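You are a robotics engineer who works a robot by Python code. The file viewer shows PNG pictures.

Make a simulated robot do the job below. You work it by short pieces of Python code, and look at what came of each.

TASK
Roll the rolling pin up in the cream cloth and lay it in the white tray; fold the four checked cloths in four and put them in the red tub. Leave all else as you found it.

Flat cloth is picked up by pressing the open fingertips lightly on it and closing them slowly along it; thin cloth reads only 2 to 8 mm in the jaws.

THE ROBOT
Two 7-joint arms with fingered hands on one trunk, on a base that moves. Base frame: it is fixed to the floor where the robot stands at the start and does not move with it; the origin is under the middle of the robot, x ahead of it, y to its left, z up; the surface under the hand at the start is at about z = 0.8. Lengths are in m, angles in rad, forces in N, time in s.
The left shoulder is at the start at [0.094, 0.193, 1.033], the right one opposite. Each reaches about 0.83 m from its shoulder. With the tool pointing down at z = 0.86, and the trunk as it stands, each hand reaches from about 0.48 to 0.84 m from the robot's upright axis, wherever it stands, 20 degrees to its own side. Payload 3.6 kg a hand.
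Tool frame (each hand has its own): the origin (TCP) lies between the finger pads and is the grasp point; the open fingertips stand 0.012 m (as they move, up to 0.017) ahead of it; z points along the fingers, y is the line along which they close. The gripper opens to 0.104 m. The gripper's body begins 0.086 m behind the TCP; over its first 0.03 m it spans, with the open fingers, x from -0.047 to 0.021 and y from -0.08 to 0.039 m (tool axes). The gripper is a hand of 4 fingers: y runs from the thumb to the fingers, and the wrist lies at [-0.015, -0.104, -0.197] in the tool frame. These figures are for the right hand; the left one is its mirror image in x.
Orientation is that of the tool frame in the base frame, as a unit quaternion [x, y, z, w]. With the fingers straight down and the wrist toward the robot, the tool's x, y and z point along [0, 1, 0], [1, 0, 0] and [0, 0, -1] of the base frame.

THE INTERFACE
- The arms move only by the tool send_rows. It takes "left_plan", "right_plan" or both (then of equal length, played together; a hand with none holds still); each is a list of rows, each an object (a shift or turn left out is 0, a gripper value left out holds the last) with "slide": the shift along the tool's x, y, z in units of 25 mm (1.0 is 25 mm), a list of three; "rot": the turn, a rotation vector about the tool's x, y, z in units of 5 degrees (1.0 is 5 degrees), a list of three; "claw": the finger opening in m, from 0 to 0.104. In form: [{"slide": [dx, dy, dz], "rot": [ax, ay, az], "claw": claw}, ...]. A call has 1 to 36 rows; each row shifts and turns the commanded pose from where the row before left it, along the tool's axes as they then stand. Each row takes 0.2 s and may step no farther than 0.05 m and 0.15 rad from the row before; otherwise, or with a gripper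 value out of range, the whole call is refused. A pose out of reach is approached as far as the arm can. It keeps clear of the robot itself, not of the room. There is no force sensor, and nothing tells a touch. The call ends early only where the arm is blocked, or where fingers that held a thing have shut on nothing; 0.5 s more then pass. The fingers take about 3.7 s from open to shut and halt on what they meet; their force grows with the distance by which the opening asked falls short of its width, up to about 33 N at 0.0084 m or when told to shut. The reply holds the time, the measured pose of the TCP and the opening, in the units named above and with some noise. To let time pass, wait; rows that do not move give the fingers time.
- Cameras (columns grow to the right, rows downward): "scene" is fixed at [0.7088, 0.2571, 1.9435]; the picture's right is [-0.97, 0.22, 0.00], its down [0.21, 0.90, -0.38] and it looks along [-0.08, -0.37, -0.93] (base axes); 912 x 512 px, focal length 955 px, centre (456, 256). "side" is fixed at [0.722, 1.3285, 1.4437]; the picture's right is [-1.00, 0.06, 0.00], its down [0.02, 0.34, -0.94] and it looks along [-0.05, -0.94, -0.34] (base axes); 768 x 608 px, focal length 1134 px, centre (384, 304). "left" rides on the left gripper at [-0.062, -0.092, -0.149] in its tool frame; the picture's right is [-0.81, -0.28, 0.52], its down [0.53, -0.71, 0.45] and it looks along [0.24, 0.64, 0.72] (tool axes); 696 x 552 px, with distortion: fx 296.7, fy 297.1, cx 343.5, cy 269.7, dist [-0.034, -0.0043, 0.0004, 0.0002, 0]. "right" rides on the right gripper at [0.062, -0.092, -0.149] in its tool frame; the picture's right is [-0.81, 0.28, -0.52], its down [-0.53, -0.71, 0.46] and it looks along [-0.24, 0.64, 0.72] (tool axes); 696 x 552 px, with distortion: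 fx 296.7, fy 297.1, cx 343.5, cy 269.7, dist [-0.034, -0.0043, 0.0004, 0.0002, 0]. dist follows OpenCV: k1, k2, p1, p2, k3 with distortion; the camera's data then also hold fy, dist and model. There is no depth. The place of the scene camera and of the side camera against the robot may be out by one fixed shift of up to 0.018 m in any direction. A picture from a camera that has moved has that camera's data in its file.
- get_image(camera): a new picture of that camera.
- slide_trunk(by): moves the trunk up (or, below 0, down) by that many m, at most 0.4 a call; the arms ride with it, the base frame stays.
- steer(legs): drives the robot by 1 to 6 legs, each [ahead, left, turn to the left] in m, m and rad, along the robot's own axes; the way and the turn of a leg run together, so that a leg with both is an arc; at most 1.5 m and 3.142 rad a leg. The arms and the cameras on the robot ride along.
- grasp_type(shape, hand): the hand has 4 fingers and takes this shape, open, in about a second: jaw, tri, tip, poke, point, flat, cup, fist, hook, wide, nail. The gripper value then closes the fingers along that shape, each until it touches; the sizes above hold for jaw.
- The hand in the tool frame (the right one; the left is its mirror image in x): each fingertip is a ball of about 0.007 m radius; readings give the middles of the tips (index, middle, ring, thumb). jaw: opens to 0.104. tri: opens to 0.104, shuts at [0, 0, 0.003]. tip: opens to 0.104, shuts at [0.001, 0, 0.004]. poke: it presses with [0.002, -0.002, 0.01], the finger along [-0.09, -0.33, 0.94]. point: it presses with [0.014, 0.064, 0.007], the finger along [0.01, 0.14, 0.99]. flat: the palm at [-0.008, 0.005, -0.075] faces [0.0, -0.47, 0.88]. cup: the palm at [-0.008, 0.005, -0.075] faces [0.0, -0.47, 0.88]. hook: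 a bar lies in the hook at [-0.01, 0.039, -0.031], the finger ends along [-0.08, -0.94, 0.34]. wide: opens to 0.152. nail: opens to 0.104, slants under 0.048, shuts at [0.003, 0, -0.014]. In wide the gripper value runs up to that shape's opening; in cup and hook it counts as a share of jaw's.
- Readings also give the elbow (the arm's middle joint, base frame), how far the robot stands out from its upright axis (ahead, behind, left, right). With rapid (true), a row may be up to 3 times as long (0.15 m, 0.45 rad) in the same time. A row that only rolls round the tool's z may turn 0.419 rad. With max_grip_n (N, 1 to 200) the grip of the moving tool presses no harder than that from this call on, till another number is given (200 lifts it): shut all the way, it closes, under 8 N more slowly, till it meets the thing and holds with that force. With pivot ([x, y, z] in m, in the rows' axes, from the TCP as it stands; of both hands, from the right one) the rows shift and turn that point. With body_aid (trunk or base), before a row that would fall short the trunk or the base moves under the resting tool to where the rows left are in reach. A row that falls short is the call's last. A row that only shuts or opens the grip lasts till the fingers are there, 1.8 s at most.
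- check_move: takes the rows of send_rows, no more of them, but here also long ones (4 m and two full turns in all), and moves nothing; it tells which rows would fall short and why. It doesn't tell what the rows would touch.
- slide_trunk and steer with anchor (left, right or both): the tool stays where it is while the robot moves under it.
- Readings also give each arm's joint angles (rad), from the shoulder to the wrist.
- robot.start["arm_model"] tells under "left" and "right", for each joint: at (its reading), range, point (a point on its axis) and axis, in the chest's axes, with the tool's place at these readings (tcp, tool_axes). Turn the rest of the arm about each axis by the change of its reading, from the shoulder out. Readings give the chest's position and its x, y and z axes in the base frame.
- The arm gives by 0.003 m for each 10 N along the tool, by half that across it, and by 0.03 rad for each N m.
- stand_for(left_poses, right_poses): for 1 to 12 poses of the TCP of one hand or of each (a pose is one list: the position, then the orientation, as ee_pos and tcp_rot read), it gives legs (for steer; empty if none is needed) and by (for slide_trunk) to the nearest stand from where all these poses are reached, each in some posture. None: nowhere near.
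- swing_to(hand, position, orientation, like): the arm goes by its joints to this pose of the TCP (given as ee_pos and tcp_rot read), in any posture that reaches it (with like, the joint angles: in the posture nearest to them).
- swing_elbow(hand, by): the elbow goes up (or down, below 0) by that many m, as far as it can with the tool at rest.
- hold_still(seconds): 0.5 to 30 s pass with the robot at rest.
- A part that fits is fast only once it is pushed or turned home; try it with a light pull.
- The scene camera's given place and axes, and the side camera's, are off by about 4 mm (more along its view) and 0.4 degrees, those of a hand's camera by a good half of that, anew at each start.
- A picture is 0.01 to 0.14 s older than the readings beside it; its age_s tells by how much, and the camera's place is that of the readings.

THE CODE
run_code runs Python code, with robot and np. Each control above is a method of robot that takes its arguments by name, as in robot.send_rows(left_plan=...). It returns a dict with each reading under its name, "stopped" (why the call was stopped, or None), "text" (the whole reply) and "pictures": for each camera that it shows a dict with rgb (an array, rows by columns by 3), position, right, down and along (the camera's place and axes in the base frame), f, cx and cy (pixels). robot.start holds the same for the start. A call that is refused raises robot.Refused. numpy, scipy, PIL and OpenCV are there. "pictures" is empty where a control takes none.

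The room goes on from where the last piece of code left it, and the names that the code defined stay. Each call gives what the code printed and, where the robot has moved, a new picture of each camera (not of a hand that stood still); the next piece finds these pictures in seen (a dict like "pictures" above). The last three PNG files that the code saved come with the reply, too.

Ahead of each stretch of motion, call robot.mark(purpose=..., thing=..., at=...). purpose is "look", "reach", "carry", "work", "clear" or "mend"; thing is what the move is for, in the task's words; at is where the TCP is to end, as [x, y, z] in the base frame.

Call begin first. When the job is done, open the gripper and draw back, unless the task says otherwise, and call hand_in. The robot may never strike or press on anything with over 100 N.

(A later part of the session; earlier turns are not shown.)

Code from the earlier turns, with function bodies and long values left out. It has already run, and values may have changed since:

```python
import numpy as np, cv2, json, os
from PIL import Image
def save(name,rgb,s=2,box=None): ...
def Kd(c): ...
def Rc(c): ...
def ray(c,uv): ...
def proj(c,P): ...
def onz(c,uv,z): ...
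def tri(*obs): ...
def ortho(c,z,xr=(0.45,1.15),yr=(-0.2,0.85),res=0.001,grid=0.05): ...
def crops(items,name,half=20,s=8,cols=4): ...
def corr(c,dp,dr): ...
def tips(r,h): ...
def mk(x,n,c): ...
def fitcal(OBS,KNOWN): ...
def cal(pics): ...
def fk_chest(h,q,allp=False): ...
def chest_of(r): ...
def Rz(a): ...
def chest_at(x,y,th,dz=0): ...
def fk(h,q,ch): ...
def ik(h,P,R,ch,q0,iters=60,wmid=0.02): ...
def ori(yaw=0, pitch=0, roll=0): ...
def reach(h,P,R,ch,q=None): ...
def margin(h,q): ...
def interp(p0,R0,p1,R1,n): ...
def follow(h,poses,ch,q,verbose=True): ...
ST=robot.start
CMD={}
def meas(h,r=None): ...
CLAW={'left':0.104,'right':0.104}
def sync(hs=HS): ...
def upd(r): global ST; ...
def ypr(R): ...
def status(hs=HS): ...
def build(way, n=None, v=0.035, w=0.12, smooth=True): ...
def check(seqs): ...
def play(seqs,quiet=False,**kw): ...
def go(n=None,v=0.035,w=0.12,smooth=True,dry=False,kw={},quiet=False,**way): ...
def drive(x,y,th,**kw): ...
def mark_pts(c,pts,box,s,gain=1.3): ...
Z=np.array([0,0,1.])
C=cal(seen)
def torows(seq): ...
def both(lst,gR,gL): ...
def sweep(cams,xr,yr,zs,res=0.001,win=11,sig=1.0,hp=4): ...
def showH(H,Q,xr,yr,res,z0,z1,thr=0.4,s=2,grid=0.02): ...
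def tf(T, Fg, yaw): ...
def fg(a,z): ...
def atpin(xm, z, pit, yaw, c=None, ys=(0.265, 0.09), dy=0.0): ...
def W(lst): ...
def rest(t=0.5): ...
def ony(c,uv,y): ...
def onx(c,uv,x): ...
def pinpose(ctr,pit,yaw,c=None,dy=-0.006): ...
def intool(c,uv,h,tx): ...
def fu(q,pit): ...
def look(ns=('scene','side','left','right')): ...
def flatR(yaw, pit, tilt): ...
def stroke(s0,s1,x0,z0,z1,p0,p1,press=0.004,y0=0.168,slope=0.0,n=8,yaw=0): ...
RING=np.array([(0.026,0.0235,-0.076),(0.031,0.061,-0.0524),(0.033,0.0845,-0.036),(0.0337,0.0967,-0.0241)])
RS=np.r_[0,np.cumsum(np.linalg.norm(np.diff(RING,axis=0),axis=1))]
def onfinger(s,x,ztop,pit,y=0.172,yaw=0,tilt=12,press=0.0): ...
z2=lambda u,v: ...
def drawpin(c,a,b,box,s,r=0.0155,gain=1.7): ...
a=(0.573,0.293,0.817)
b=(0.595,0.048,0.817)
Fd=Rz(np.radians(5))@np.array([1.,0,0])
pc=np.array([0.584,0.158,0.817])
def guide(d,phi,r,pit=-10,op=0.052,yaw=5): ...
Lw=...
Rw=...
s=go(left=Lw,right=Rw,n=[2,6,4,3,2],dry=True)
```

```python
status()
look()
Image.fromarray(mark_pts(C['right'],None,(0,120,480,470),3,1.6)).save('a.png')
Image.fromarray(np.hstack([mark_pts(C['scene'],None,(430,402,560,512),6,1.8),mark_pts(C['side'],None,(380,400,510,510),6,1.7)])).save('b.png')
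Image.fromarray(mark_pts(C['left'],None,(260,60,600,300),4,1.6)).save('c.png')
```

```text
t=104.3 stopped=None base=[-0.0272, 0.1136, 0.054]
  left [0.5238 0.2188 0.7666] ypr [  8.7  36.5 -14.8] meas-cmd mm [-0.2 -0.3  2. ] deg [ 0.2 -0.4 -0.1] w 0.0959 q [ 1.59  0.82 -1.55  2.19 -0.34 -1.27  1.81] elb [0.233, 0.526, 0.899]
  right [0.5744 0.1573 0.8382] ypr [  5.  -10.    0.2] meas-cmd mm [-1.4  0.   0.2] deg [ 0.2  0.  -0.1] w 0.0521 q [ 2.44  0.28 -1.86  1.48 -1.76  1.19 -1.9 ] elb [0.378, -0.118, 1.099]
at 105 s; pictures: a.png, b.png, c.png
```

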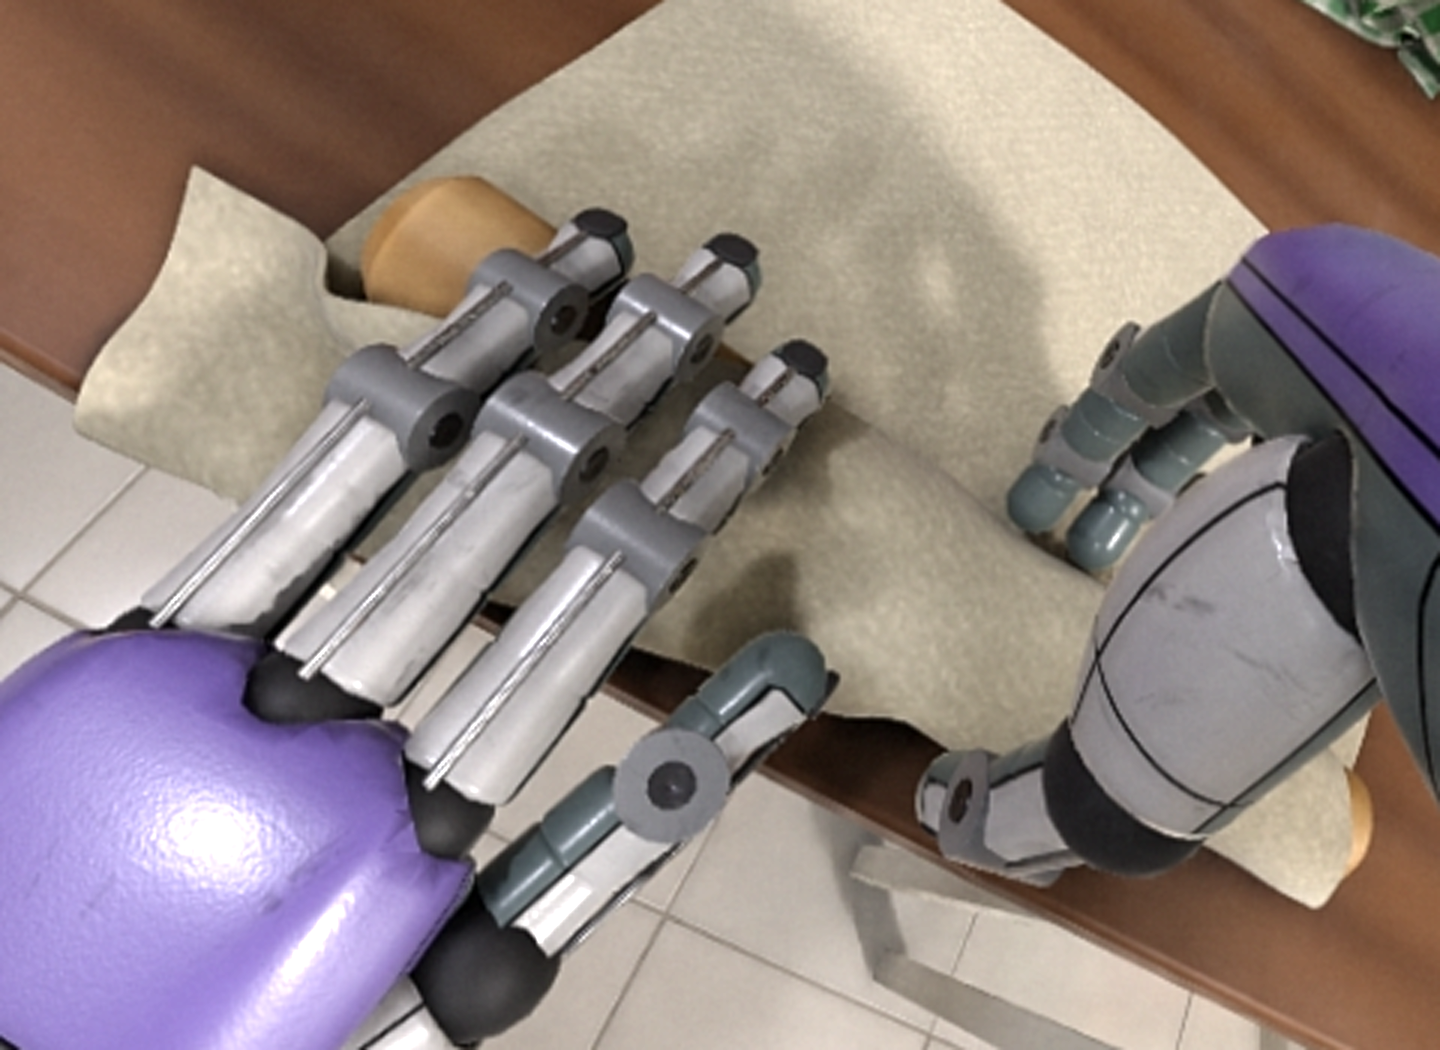

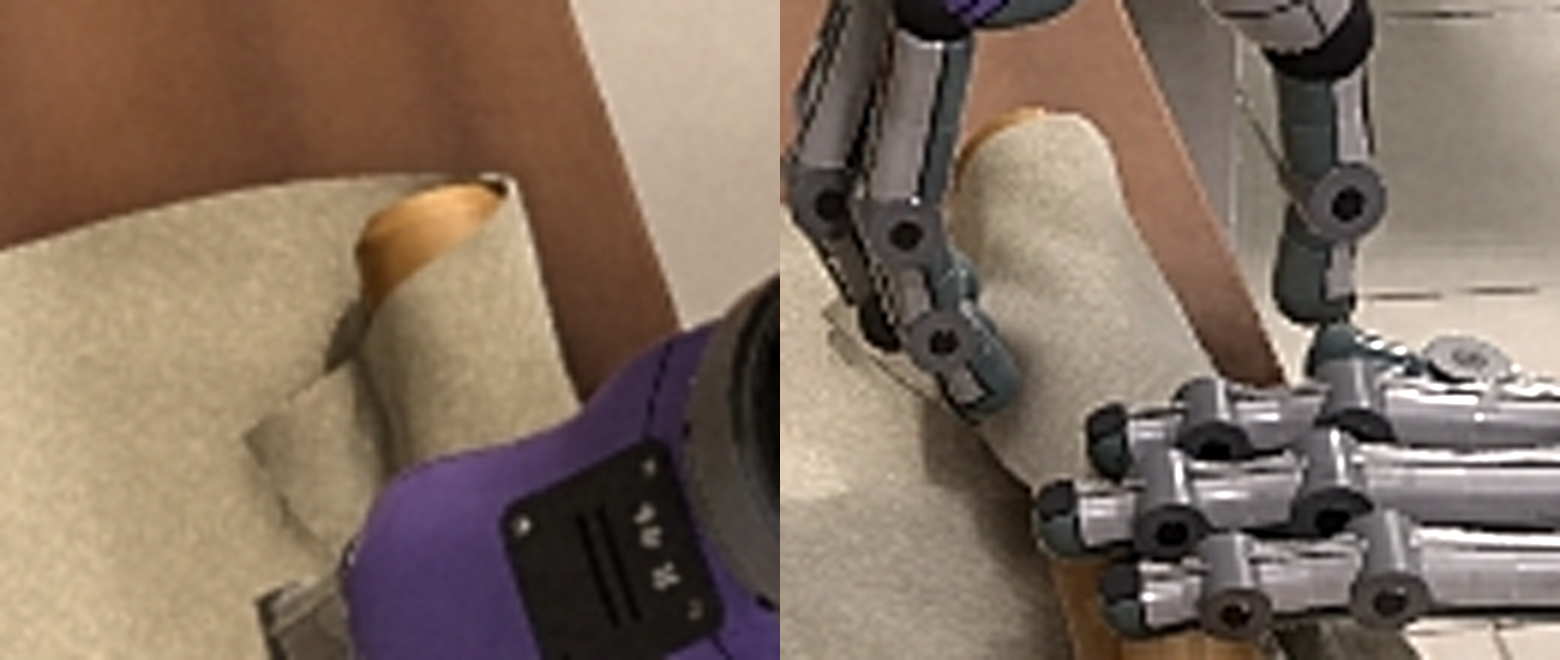

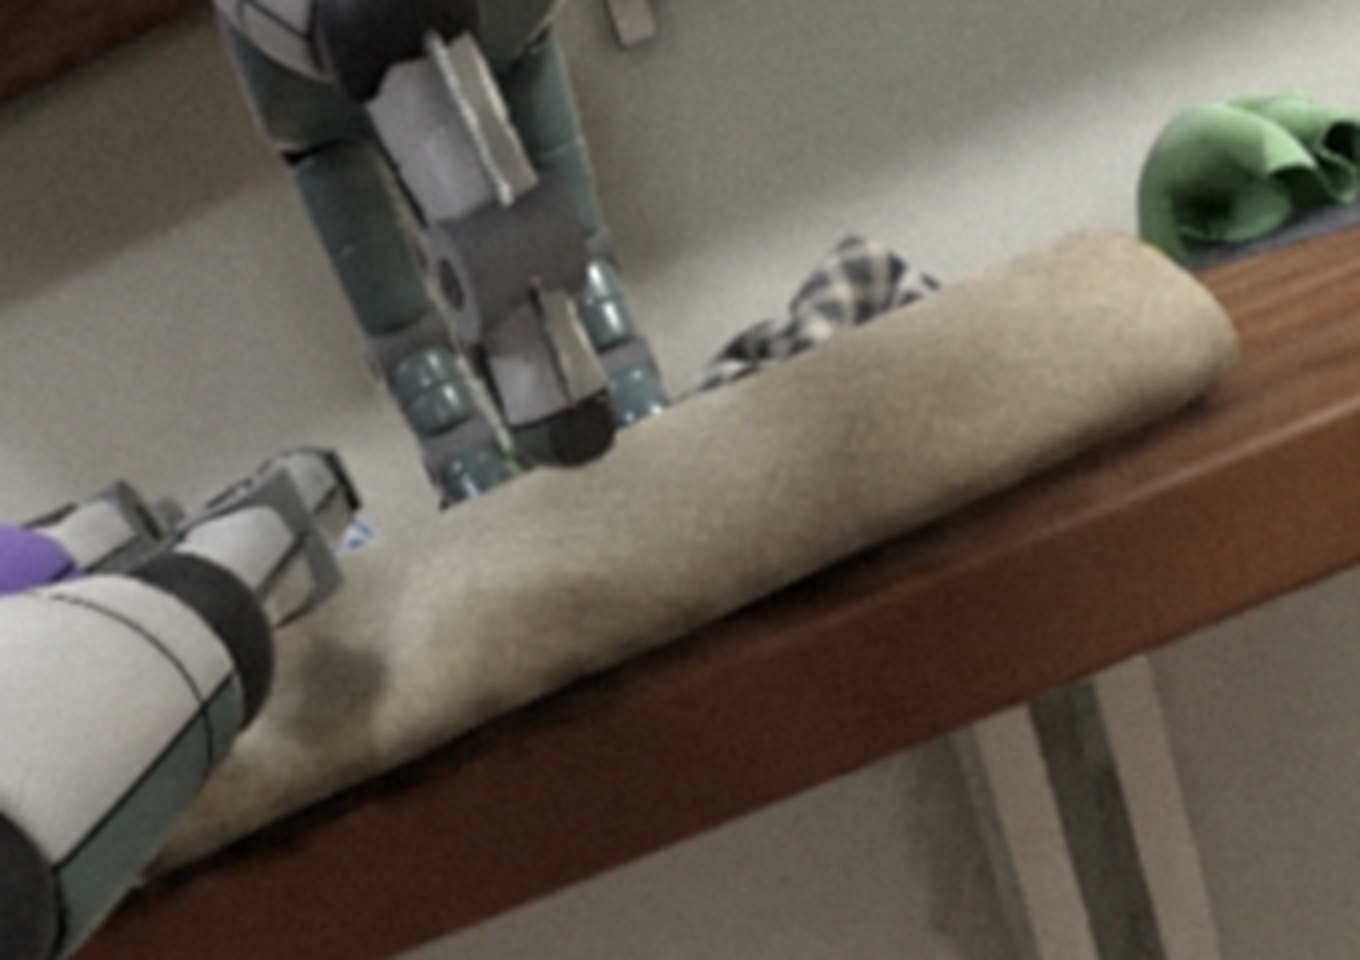

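```python
print('left end',ony(C['side'],(451.7,533.2),0.296),'right end',onz(C['scene'],(502,437.5),0.817))
print('left corner',tri((C['side'],(467.6,557.7)),(C['right'],(64,175.5))))
print('right corner',tri((C['side'],(387.5,452)),(C['scene'],(470.5,474.5))))
a=(0.573,0.296,0.817);b=(0.596,0.048,0.817)
Image.fromarray(np.hstack([drawpin(C['side'],a,b,(380,400,520,570),5),drawpin(C['right'],a,b,(60,130,230,300),5),drawpin(C['scene'],a,b,(440,342,540,512),5)])).save('a.png')
print(hasattr(robot,'mark'), CMD['right'][0], CLAW)
```

```text
left end [0.5763 0.296  0.8135] right end [0.5876 0.0535 0.817 ]
left corner (array([0.564 , 0.3367, 0.8089]), array([0.0004, 0.0004]))
right corner (array([0.6325, 0.0852, 0.8022]), array([0.0009, 0.0009]))
True [0.5758 0.1573 0.838 ] {'left': np.float64(0.07), 'right': np.float64(0.052)}
at 105 s; pictures: none, as the robot has not moved
```

View /workdir/runs/start0/a.png

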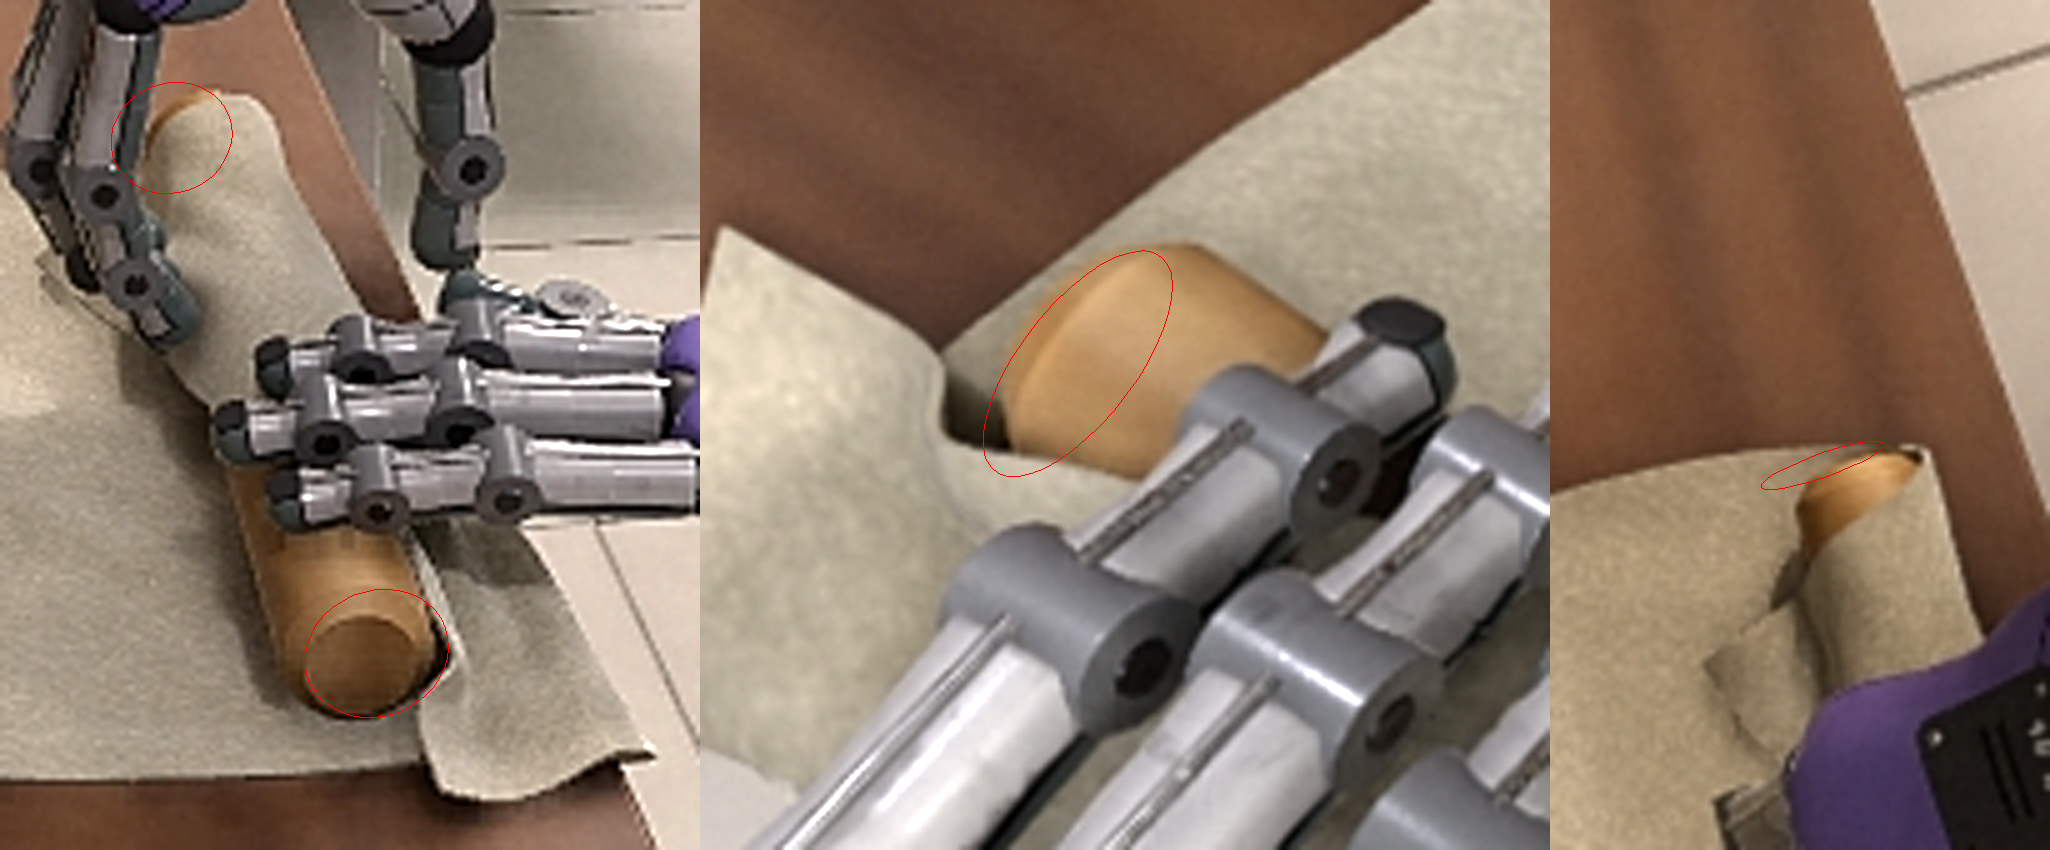

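```python
robot.mark(purpose='mend',thing='cream cloth',at=[0.584,0.124,0.84])
Rv=ori(2.6,1.5)
go(right=[((0.583,0.157,0.850),ori(3,-2),0.032),((0.583,0.157,0.849),Rv,0.013),((0.583,0.157,0.8395),)],n=[4,4,3])
print(tips(ST,'right'))
pl,Rl=CMD['left']
go(left=[(pl+Z*0.03,)],n=[3]); status()
look()
Image.fromarray(mark_pts(C['side'],tips(ST,'right'),(340,400,540,580),5,1.7)).save('a.png')
```

```text
rows 11
t=107.8 stopped=None base=[-0.0272, 0.1136, 0.054]
  right [0.582  0.1577 0.8407] ypr [2.6 1.4 0.2] meas-cmd mm [-1.   0.7  1.2] deg [ 0.2  0.1 -0. ] w 0.0119 q [ 2.47  0.3  -1.92  1.63 -2.02  1.17 -1.63] elb [0.375, -0.126, 1.105]
[[0.5949 0.1641 0.8365]
 [0.597  0.1471 0.8364]
 [0.5968 0.1311 0.8411]
 [0.5682 0.1569 0.8376]]
rows 3
t=109.4 stopped=None base=[-0.0272, 0.1136, 0.054]
  left [0.523  0.2182 0.7941] ypr [  8.9  36.  -15. ] meas-cmd mm [-1.  -0.9 -0.5] deg [-0.1  0.  -0.1] w 0.0959 q [ 1.65  0.83 -1.53  2.25 -0.25 -1.3   1.77] elb [0.238, 0.529, 0.913]
t=109.4 stopped=None base=[-0.0272, 0.1136, 0.054]
  left [0.523  0.2182 0.7941] ypr [  8.9  36.  -15. ] meas-cmd mm [-1.  -0.9 -0.5] deg [-0.1  0.  -0.1] w 0.0959 q [ 1.65  0.83 -1.53  2.25 -0.25 -1.3   1.77] elb [0.238, 0.529, 0.913]
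  right [0.5824 0.1574 0.8407] ypr [2.6 1.4 0.2] meas-cmd mm [-0.6  0.4  1.2] deg [ 0.2  0.1 -0. ] w 0.0121 q [ 2.47  0.3  -1.92  1.63 -2.02  1.17 -1.64] elb [0.375, -0.126, 1.106]
at 109 s; pictures: scene, right, left, side, a.png
```

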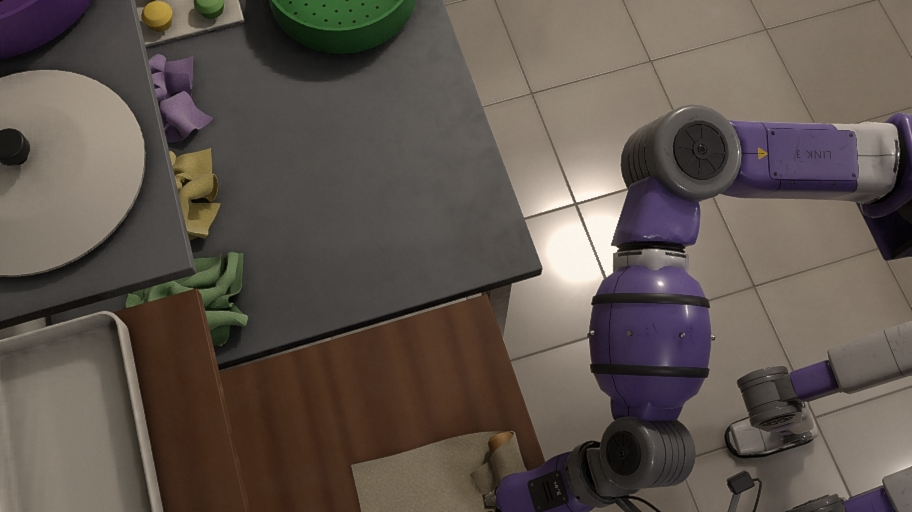

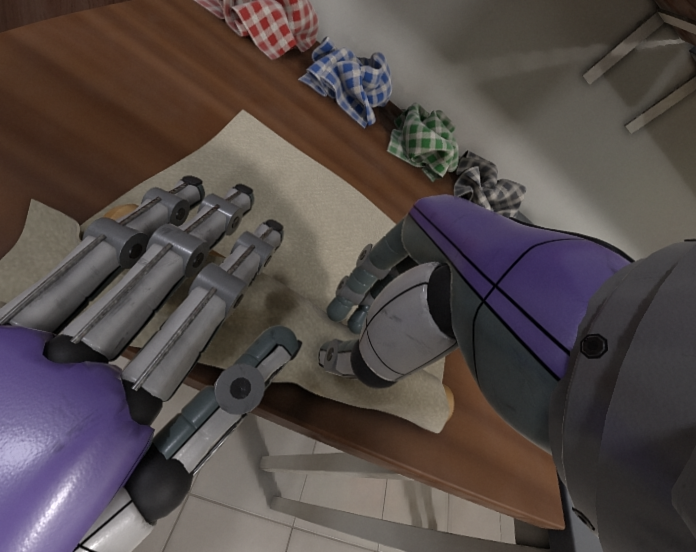

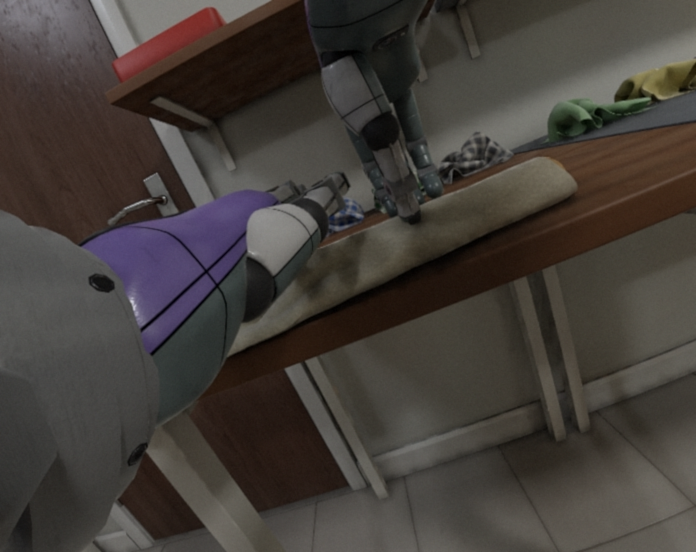

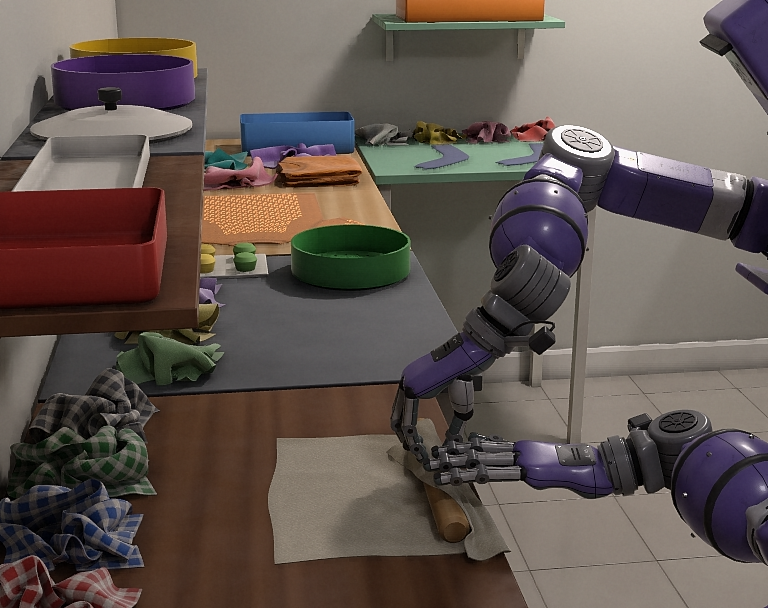

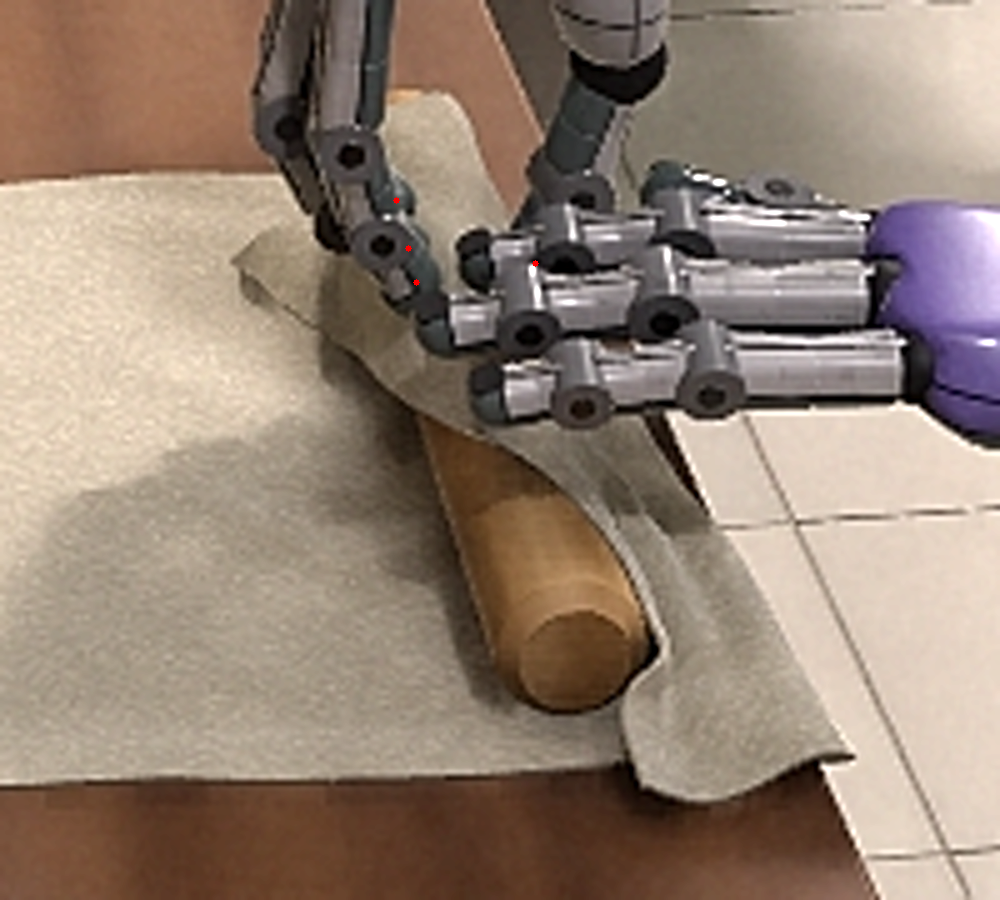

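```python
go(right=[((0.584,0.135,0.8395),)],n=[5])
look()
Image.fromarray(np.hstack([mark_pts(C['side'],None,(360,400,540,580),5,1.7),mark_pts(C['scene'],None,(420,332,560,512),5,1.8)])).save('a.png')
```

```text
rows 5
t=110.9 stopped=None base=[-0.0272, 0.1136, 0.054]
  right [0.5834 0.1358 0.8403] ypr [2.8 1.4 0.2] meas-cmd mm [-0.6  0.8  0.8] deg [0.2 0.1 0.2] w 0.0134 q [ 2.48  0.36 -1.92  1.68 -2.03  1.15 -1.65] elb [0.371, -0.146, 1.106]
at 111 s; pictures: scene, right, side, a.png
```

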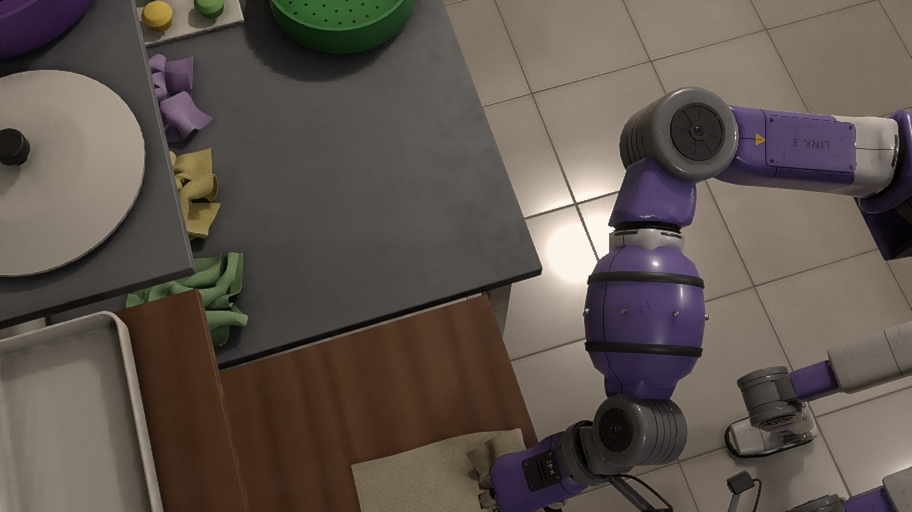

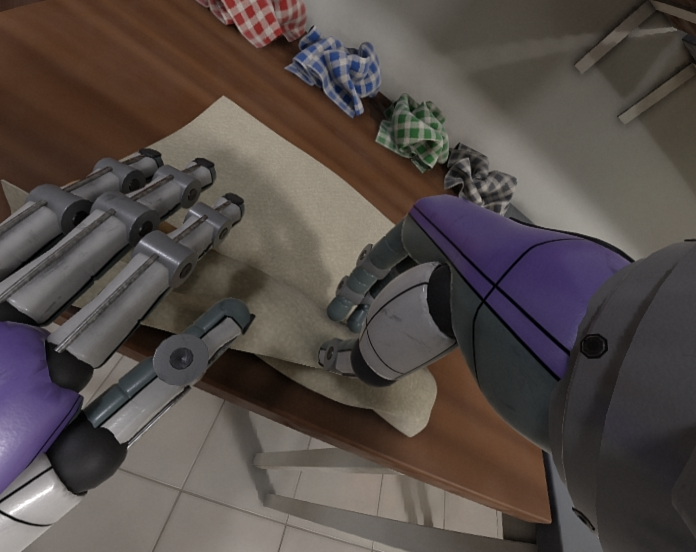

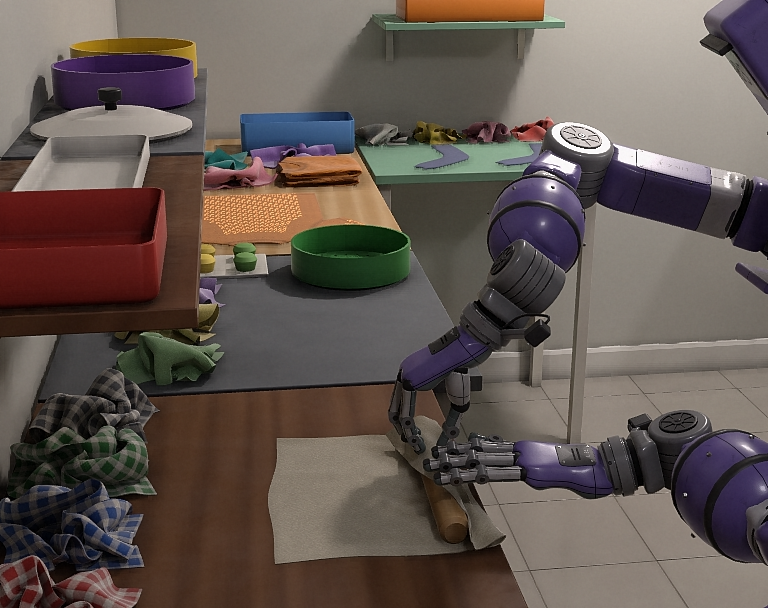

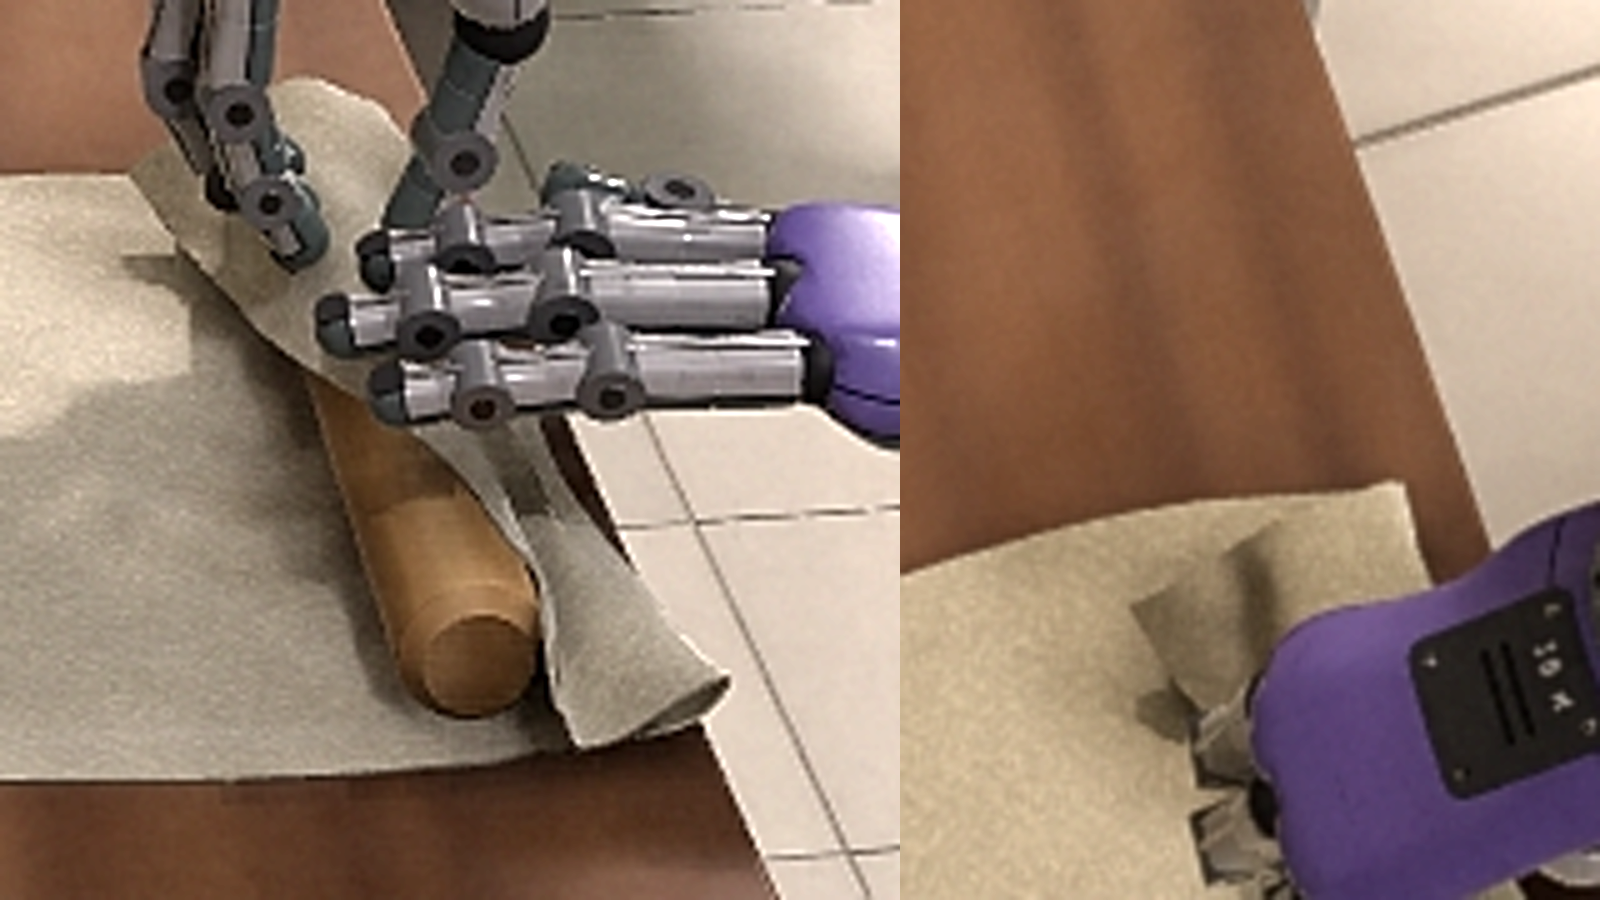

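```python
def oncyl(c,uv,a,b,r):
    o,v=ray(c,uv);a=np.array(a);d=np.array(b)-a;d/=np.linalg.norm(d)
    M=np.eye(3)-np.outer(d,d);w=M@(o-a);u=M@v
    A=u@u;B=2*w@u;Cc=w@w-r*r;D=B*B-4*A*Cc
    t=(-B-np.sqrt(max(D,0)))/(2*A);p=o+v*t;q=M@(p-a)
    return p,np.degrees(np.arctan2(-q[0],-q[2]))%360,D>0
z2=lambda u,v:(360+(u+.5)/5-.5,400+(v+.5)/5-.5)
print('left end',ony(C['side'],z2(473,665),0.301))
a=(0.574,0.301,0.817);b=(0.588,0.051,0.817)
for uv in[(305,372),(380,400),(440,455),(490,505),(520,540),(540,600)]: print(uv,oncyl(C['side'],z2(*uv),a,b,0.0185))
print('right corner',tri((C['side'],z2(128,178)),(C['scene'],(466,453))))
print('left corner',tri((C['side'],z2(578,748)),(C['right'],(1,179))))
```

```text
left end [0.5743 0.301  0.8172]
(305, 372) (array([0.599 , 0.1781, 0.8209]), np.float64(257.6631343520082), np.True_)
(380, 400) (array([0.5857, 0.2163, 0.8342]), np.float64(201.95310388582269), np.True_)
(440, 455) (array([0.5753, 0.244 , 0.8354]), np.float64(174.14055744621155), np.True_)
(490, 505) (array([0.5663, 0.2614, 0.8326]), np.float64(147.7274069556491), np.True_)
(520, 540) (array([0.5603, 0.267 , 0.827 ]), np.float64(122.93011145014064), np.True_)
(540, 600) (array([0.5594, 0.2933, 0.8278]), np.float64(125.6953638344043), np.True_)
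right corner (array([0.6332, 0.0611, 0.8133]), array([0.0002, 0.0002]))
left corner (array([0.5587, 0.3293, 0.8152]), array([0.003, 0.003]))
at 111 s; pictures: none, as the robot has not moved
```

```python
robot.mark(purpose='mend',thing='cream cloth',at=[0.56,0.17,0.768])
k1=onfinger(0.081,0.5785,0.832,37,y=0.218,yaw=-14,tilt=14,press=0.0025)
k2=(k1[0]+np.array([0.034,0.0,-0.0005]),k1[1],None)
for k in(k1,k2): print([ (k[0]+k[1]@np.array(t)).round(3) for t in ST['left_fingertips']])
print(tips(ST,'right'))
s=go(dry=True,left=[(k1[0]+Z*0.02,k1[1]),k1,k2],right=[((0.584,0.135,0.8385),),(None,),(None,)],n=[4,3,6])
```

```text
[array([0.576, 0.173, 0.846]), array([0.593, 0.192, 0.842]), array([0.588, 0.215, 0.836]), array([0.524, 0.156, 0.847])]
[array([0.61 , 0.173, 0.846]), array([0.627, 0.192, 0.841]), array([0.622, 0.215, 0.835]), array([0.558, 0.156, 0.846])]
[[0.5963 0.1422 0.8361]
 [0.5967 0.1259 0.8367]
 [0.5983 0.1093 0.8407]
 [0.5679 0.1352 0.8365]]
rows 13 every row is in reach
left fingertips at the last pose, as now bent (base frame): [[0.61, 0.173, 0.846], [0.626, 0.192, 0.842], [0.622, 0.215, 0.836], [0.559, 0.156, 0.847]]
right fingertips at the last pose, as now bent (base frame): [[0.597, 0.142, 0.835], [0.597, 0.126, 0.835], [0.599, 0.109, 0.839], [0.569, 0.134, 0.835]]
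at 111 s; pictures: scene, side
```

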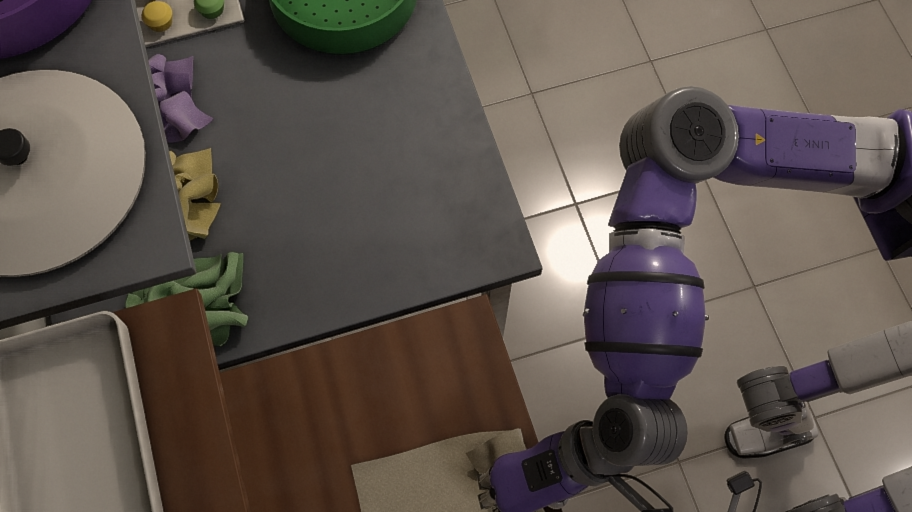

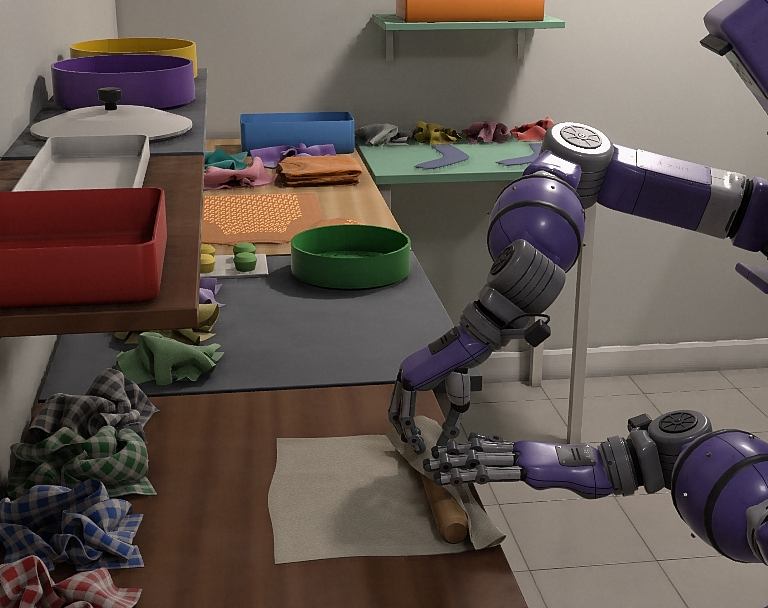

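```python
play(s)
look()
Image.fromarray(np.hstack([mark_pts(C['side'],None,(360,400,540,580),5,1.7),mark_pts(C['scene'],None,(420,332,560,512),5,1.8)])).save('a.png')
```

```text
rows 13
t=114.5 stopped=None base=[-0.0272, 0.1136, 0.054]
  left [0.5474 0.1806 0.7702] ypr [ -3.6  36.2 -17.2] meas-cmd mm [-0.8 -0.5  2.4] deg [ 0.1 -0.5  0.2] w 0.0959 q [ 1.66  0.81 -1.56  2.07 -0.29 -0.92  1.8 ] elb [0.244, 0.524, 0.913]
  right [0.5833 0.1346 0.8402] ypr [2.6 1.5 0.1] meas-cmd mm [-0.7 -0.4  1.7] deg [ 0.1  0.  -0. ] w 0.0132 q [ 2.48  0.36 -1.93  1.68 -2.03  1.16 -1.65] elb [0.371, -0.146, 1.106]
at 115 s; pictures: scene, left, side, a.png
```

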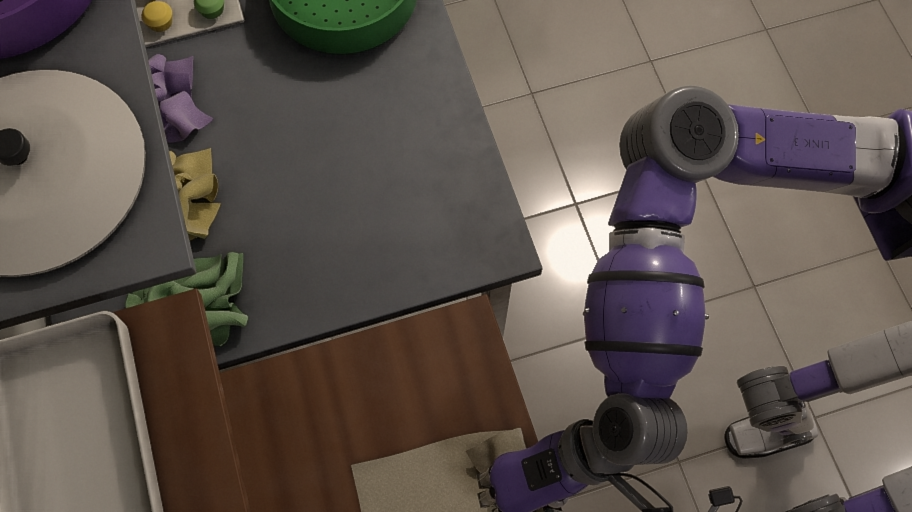

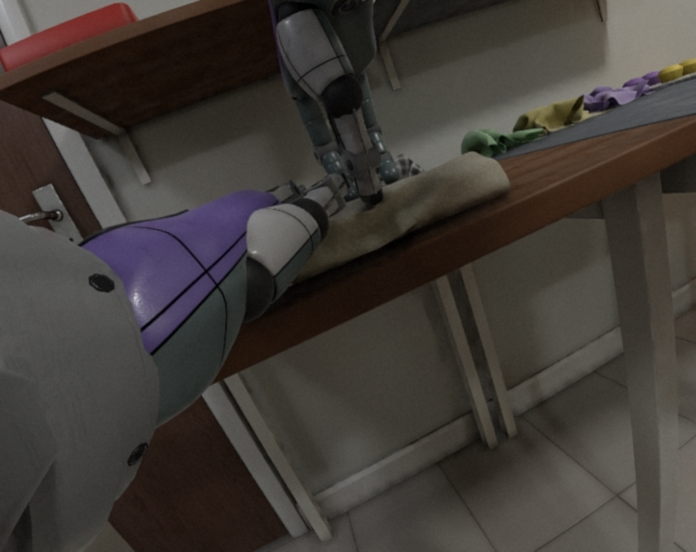

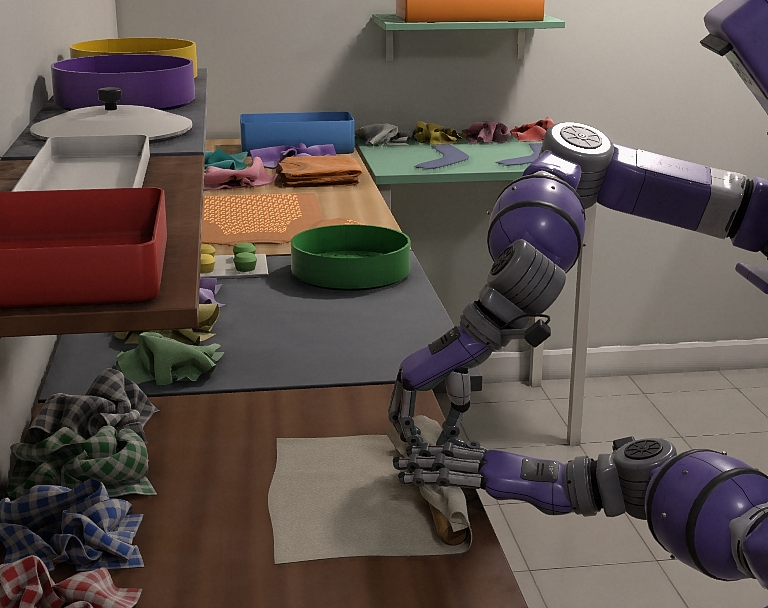

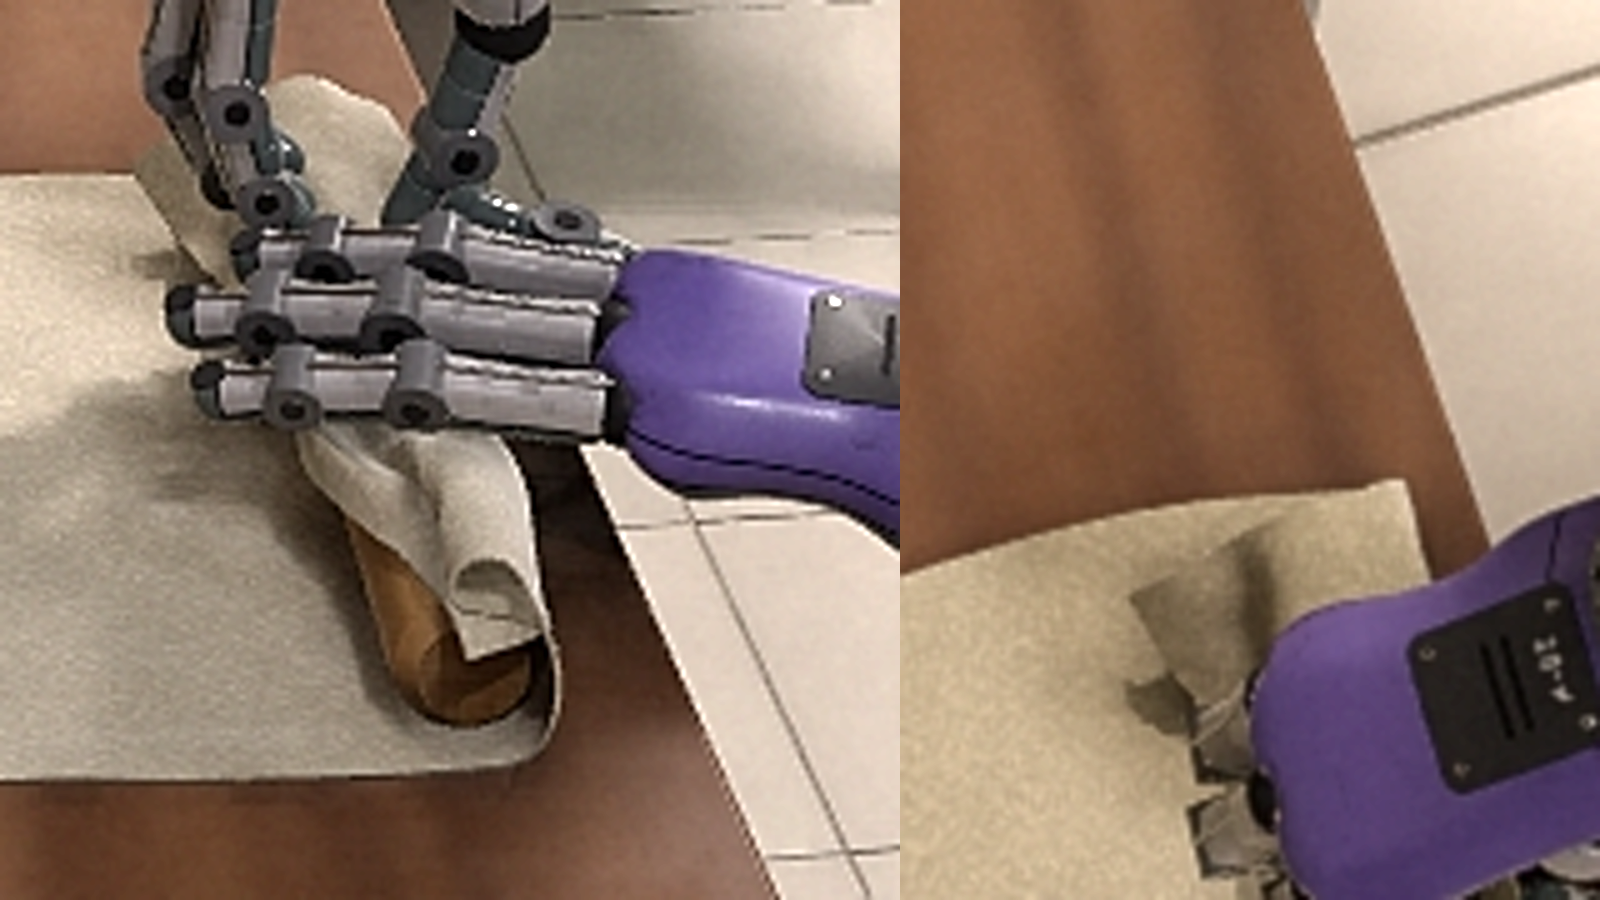

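```python
pl,Rl=CMD['left']
ss=np.linspace(0,RS[-1],200);PW=np.array([pl+Rl@np.array([np.interp(x,RS,RING[:,i]) for i in range(3)]) for x in ss])
i=np.argmin(np.abs(PW[:,0]-0.579));s0=ss[i];y0=PW[i,1];print(s0,PW[i])
Fd=Rz(np.radians(2.6))@np.array([1.,0,0]);pc=np.array([0.5838,0.129,0.817])
robot.mark(purpose='work',thing='rolling pin in the cream cloth',at=[0.61,0.19,0.765])
G=lambda d,phi,r,pit,op:guide(d,phi,r,pit,op,yaw=2.6)
Lw=[onfinger(s0,0.579,0.832,37,y=y0,yaw=-14,tilt=14,press=0.004),(None,),(None,)]
Rw=[(CMD['right'][0]+np.array([0.003,-0.002,0.006]),None,0.024),G(0,225,0.028,-4,0.042),G(0,255,0.0265,-8,0.048)]
D=0.031
for f in np.linspace(0,1,9)[1:]:
    d=D*f
    Lw.append(onfinger(s0-d,0.579+d,0.832+0.0015*f,37-5*f,y=y0+0.26*d,yaw=-14,tilt=14,press=0.004))
    Rw.append(G(d,min(283,255+d/0.0175*57.3),0.0262,-8,0.048))
s=go(left=Lw,right=Rw,n=[2,4,3]+[1]*8,dry=True)
play(s)
look()
Image.fromarray(np.hstack([mark_pts(C['side'],None,(330,400,510,580),5,1.7),mark_pts(C['scene'],None,(400,332,540,512),5,1.8)])).save('a.png')
```

```text
0.04677586127529133 [0.5789 0.2242 0.8365]
rows 17 every row is in reach
left fingertips at the last pose, as now bent (base frame): [[0.671, 0.175, 0.842], [0.688, 0.194, 0.836], [0.683, 0.217, 0.83], [0.62, 0.159, 0.846]]
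right fingertips at the last pose, as now bent (base frame): [[0.622, 0.138, 0.814], [0.623, 0.12, 0.814], [0.624, 0.104, 0.817], [0.594, 0.129, 0.819]]
rows 17
t=119.7 stopped=None base=[-0.0272, 0.1136, 0.054]
  left [0.6033 0.1861 0.771 ] ypr [ -5.7  31.1 -16.3] meas-cmd mm [-0.2 -0.9  2.4] deg [ 0.1 -0.1 -0.2] w 0.0959 q [ 1.81  0.75 -1.58  1.86 -0.03 -0.74  1.71] elb [0.272, 0.511, 0.936]
  right [0.6096 0.1294 0.82  ] ypr [ 2.6 -8.   0.1] meas-cmd mm [-0.1 -0.8  0.5] deg [ 0.1  0.  -0. ] w 0.0473 q [ 2.41  0.3  -1.9   1.4  -1.8   1.12 -1.94] elb [0.379, -0.126, 1.087]
at 120 s; pictures: scene, right, left, side, a.png
```

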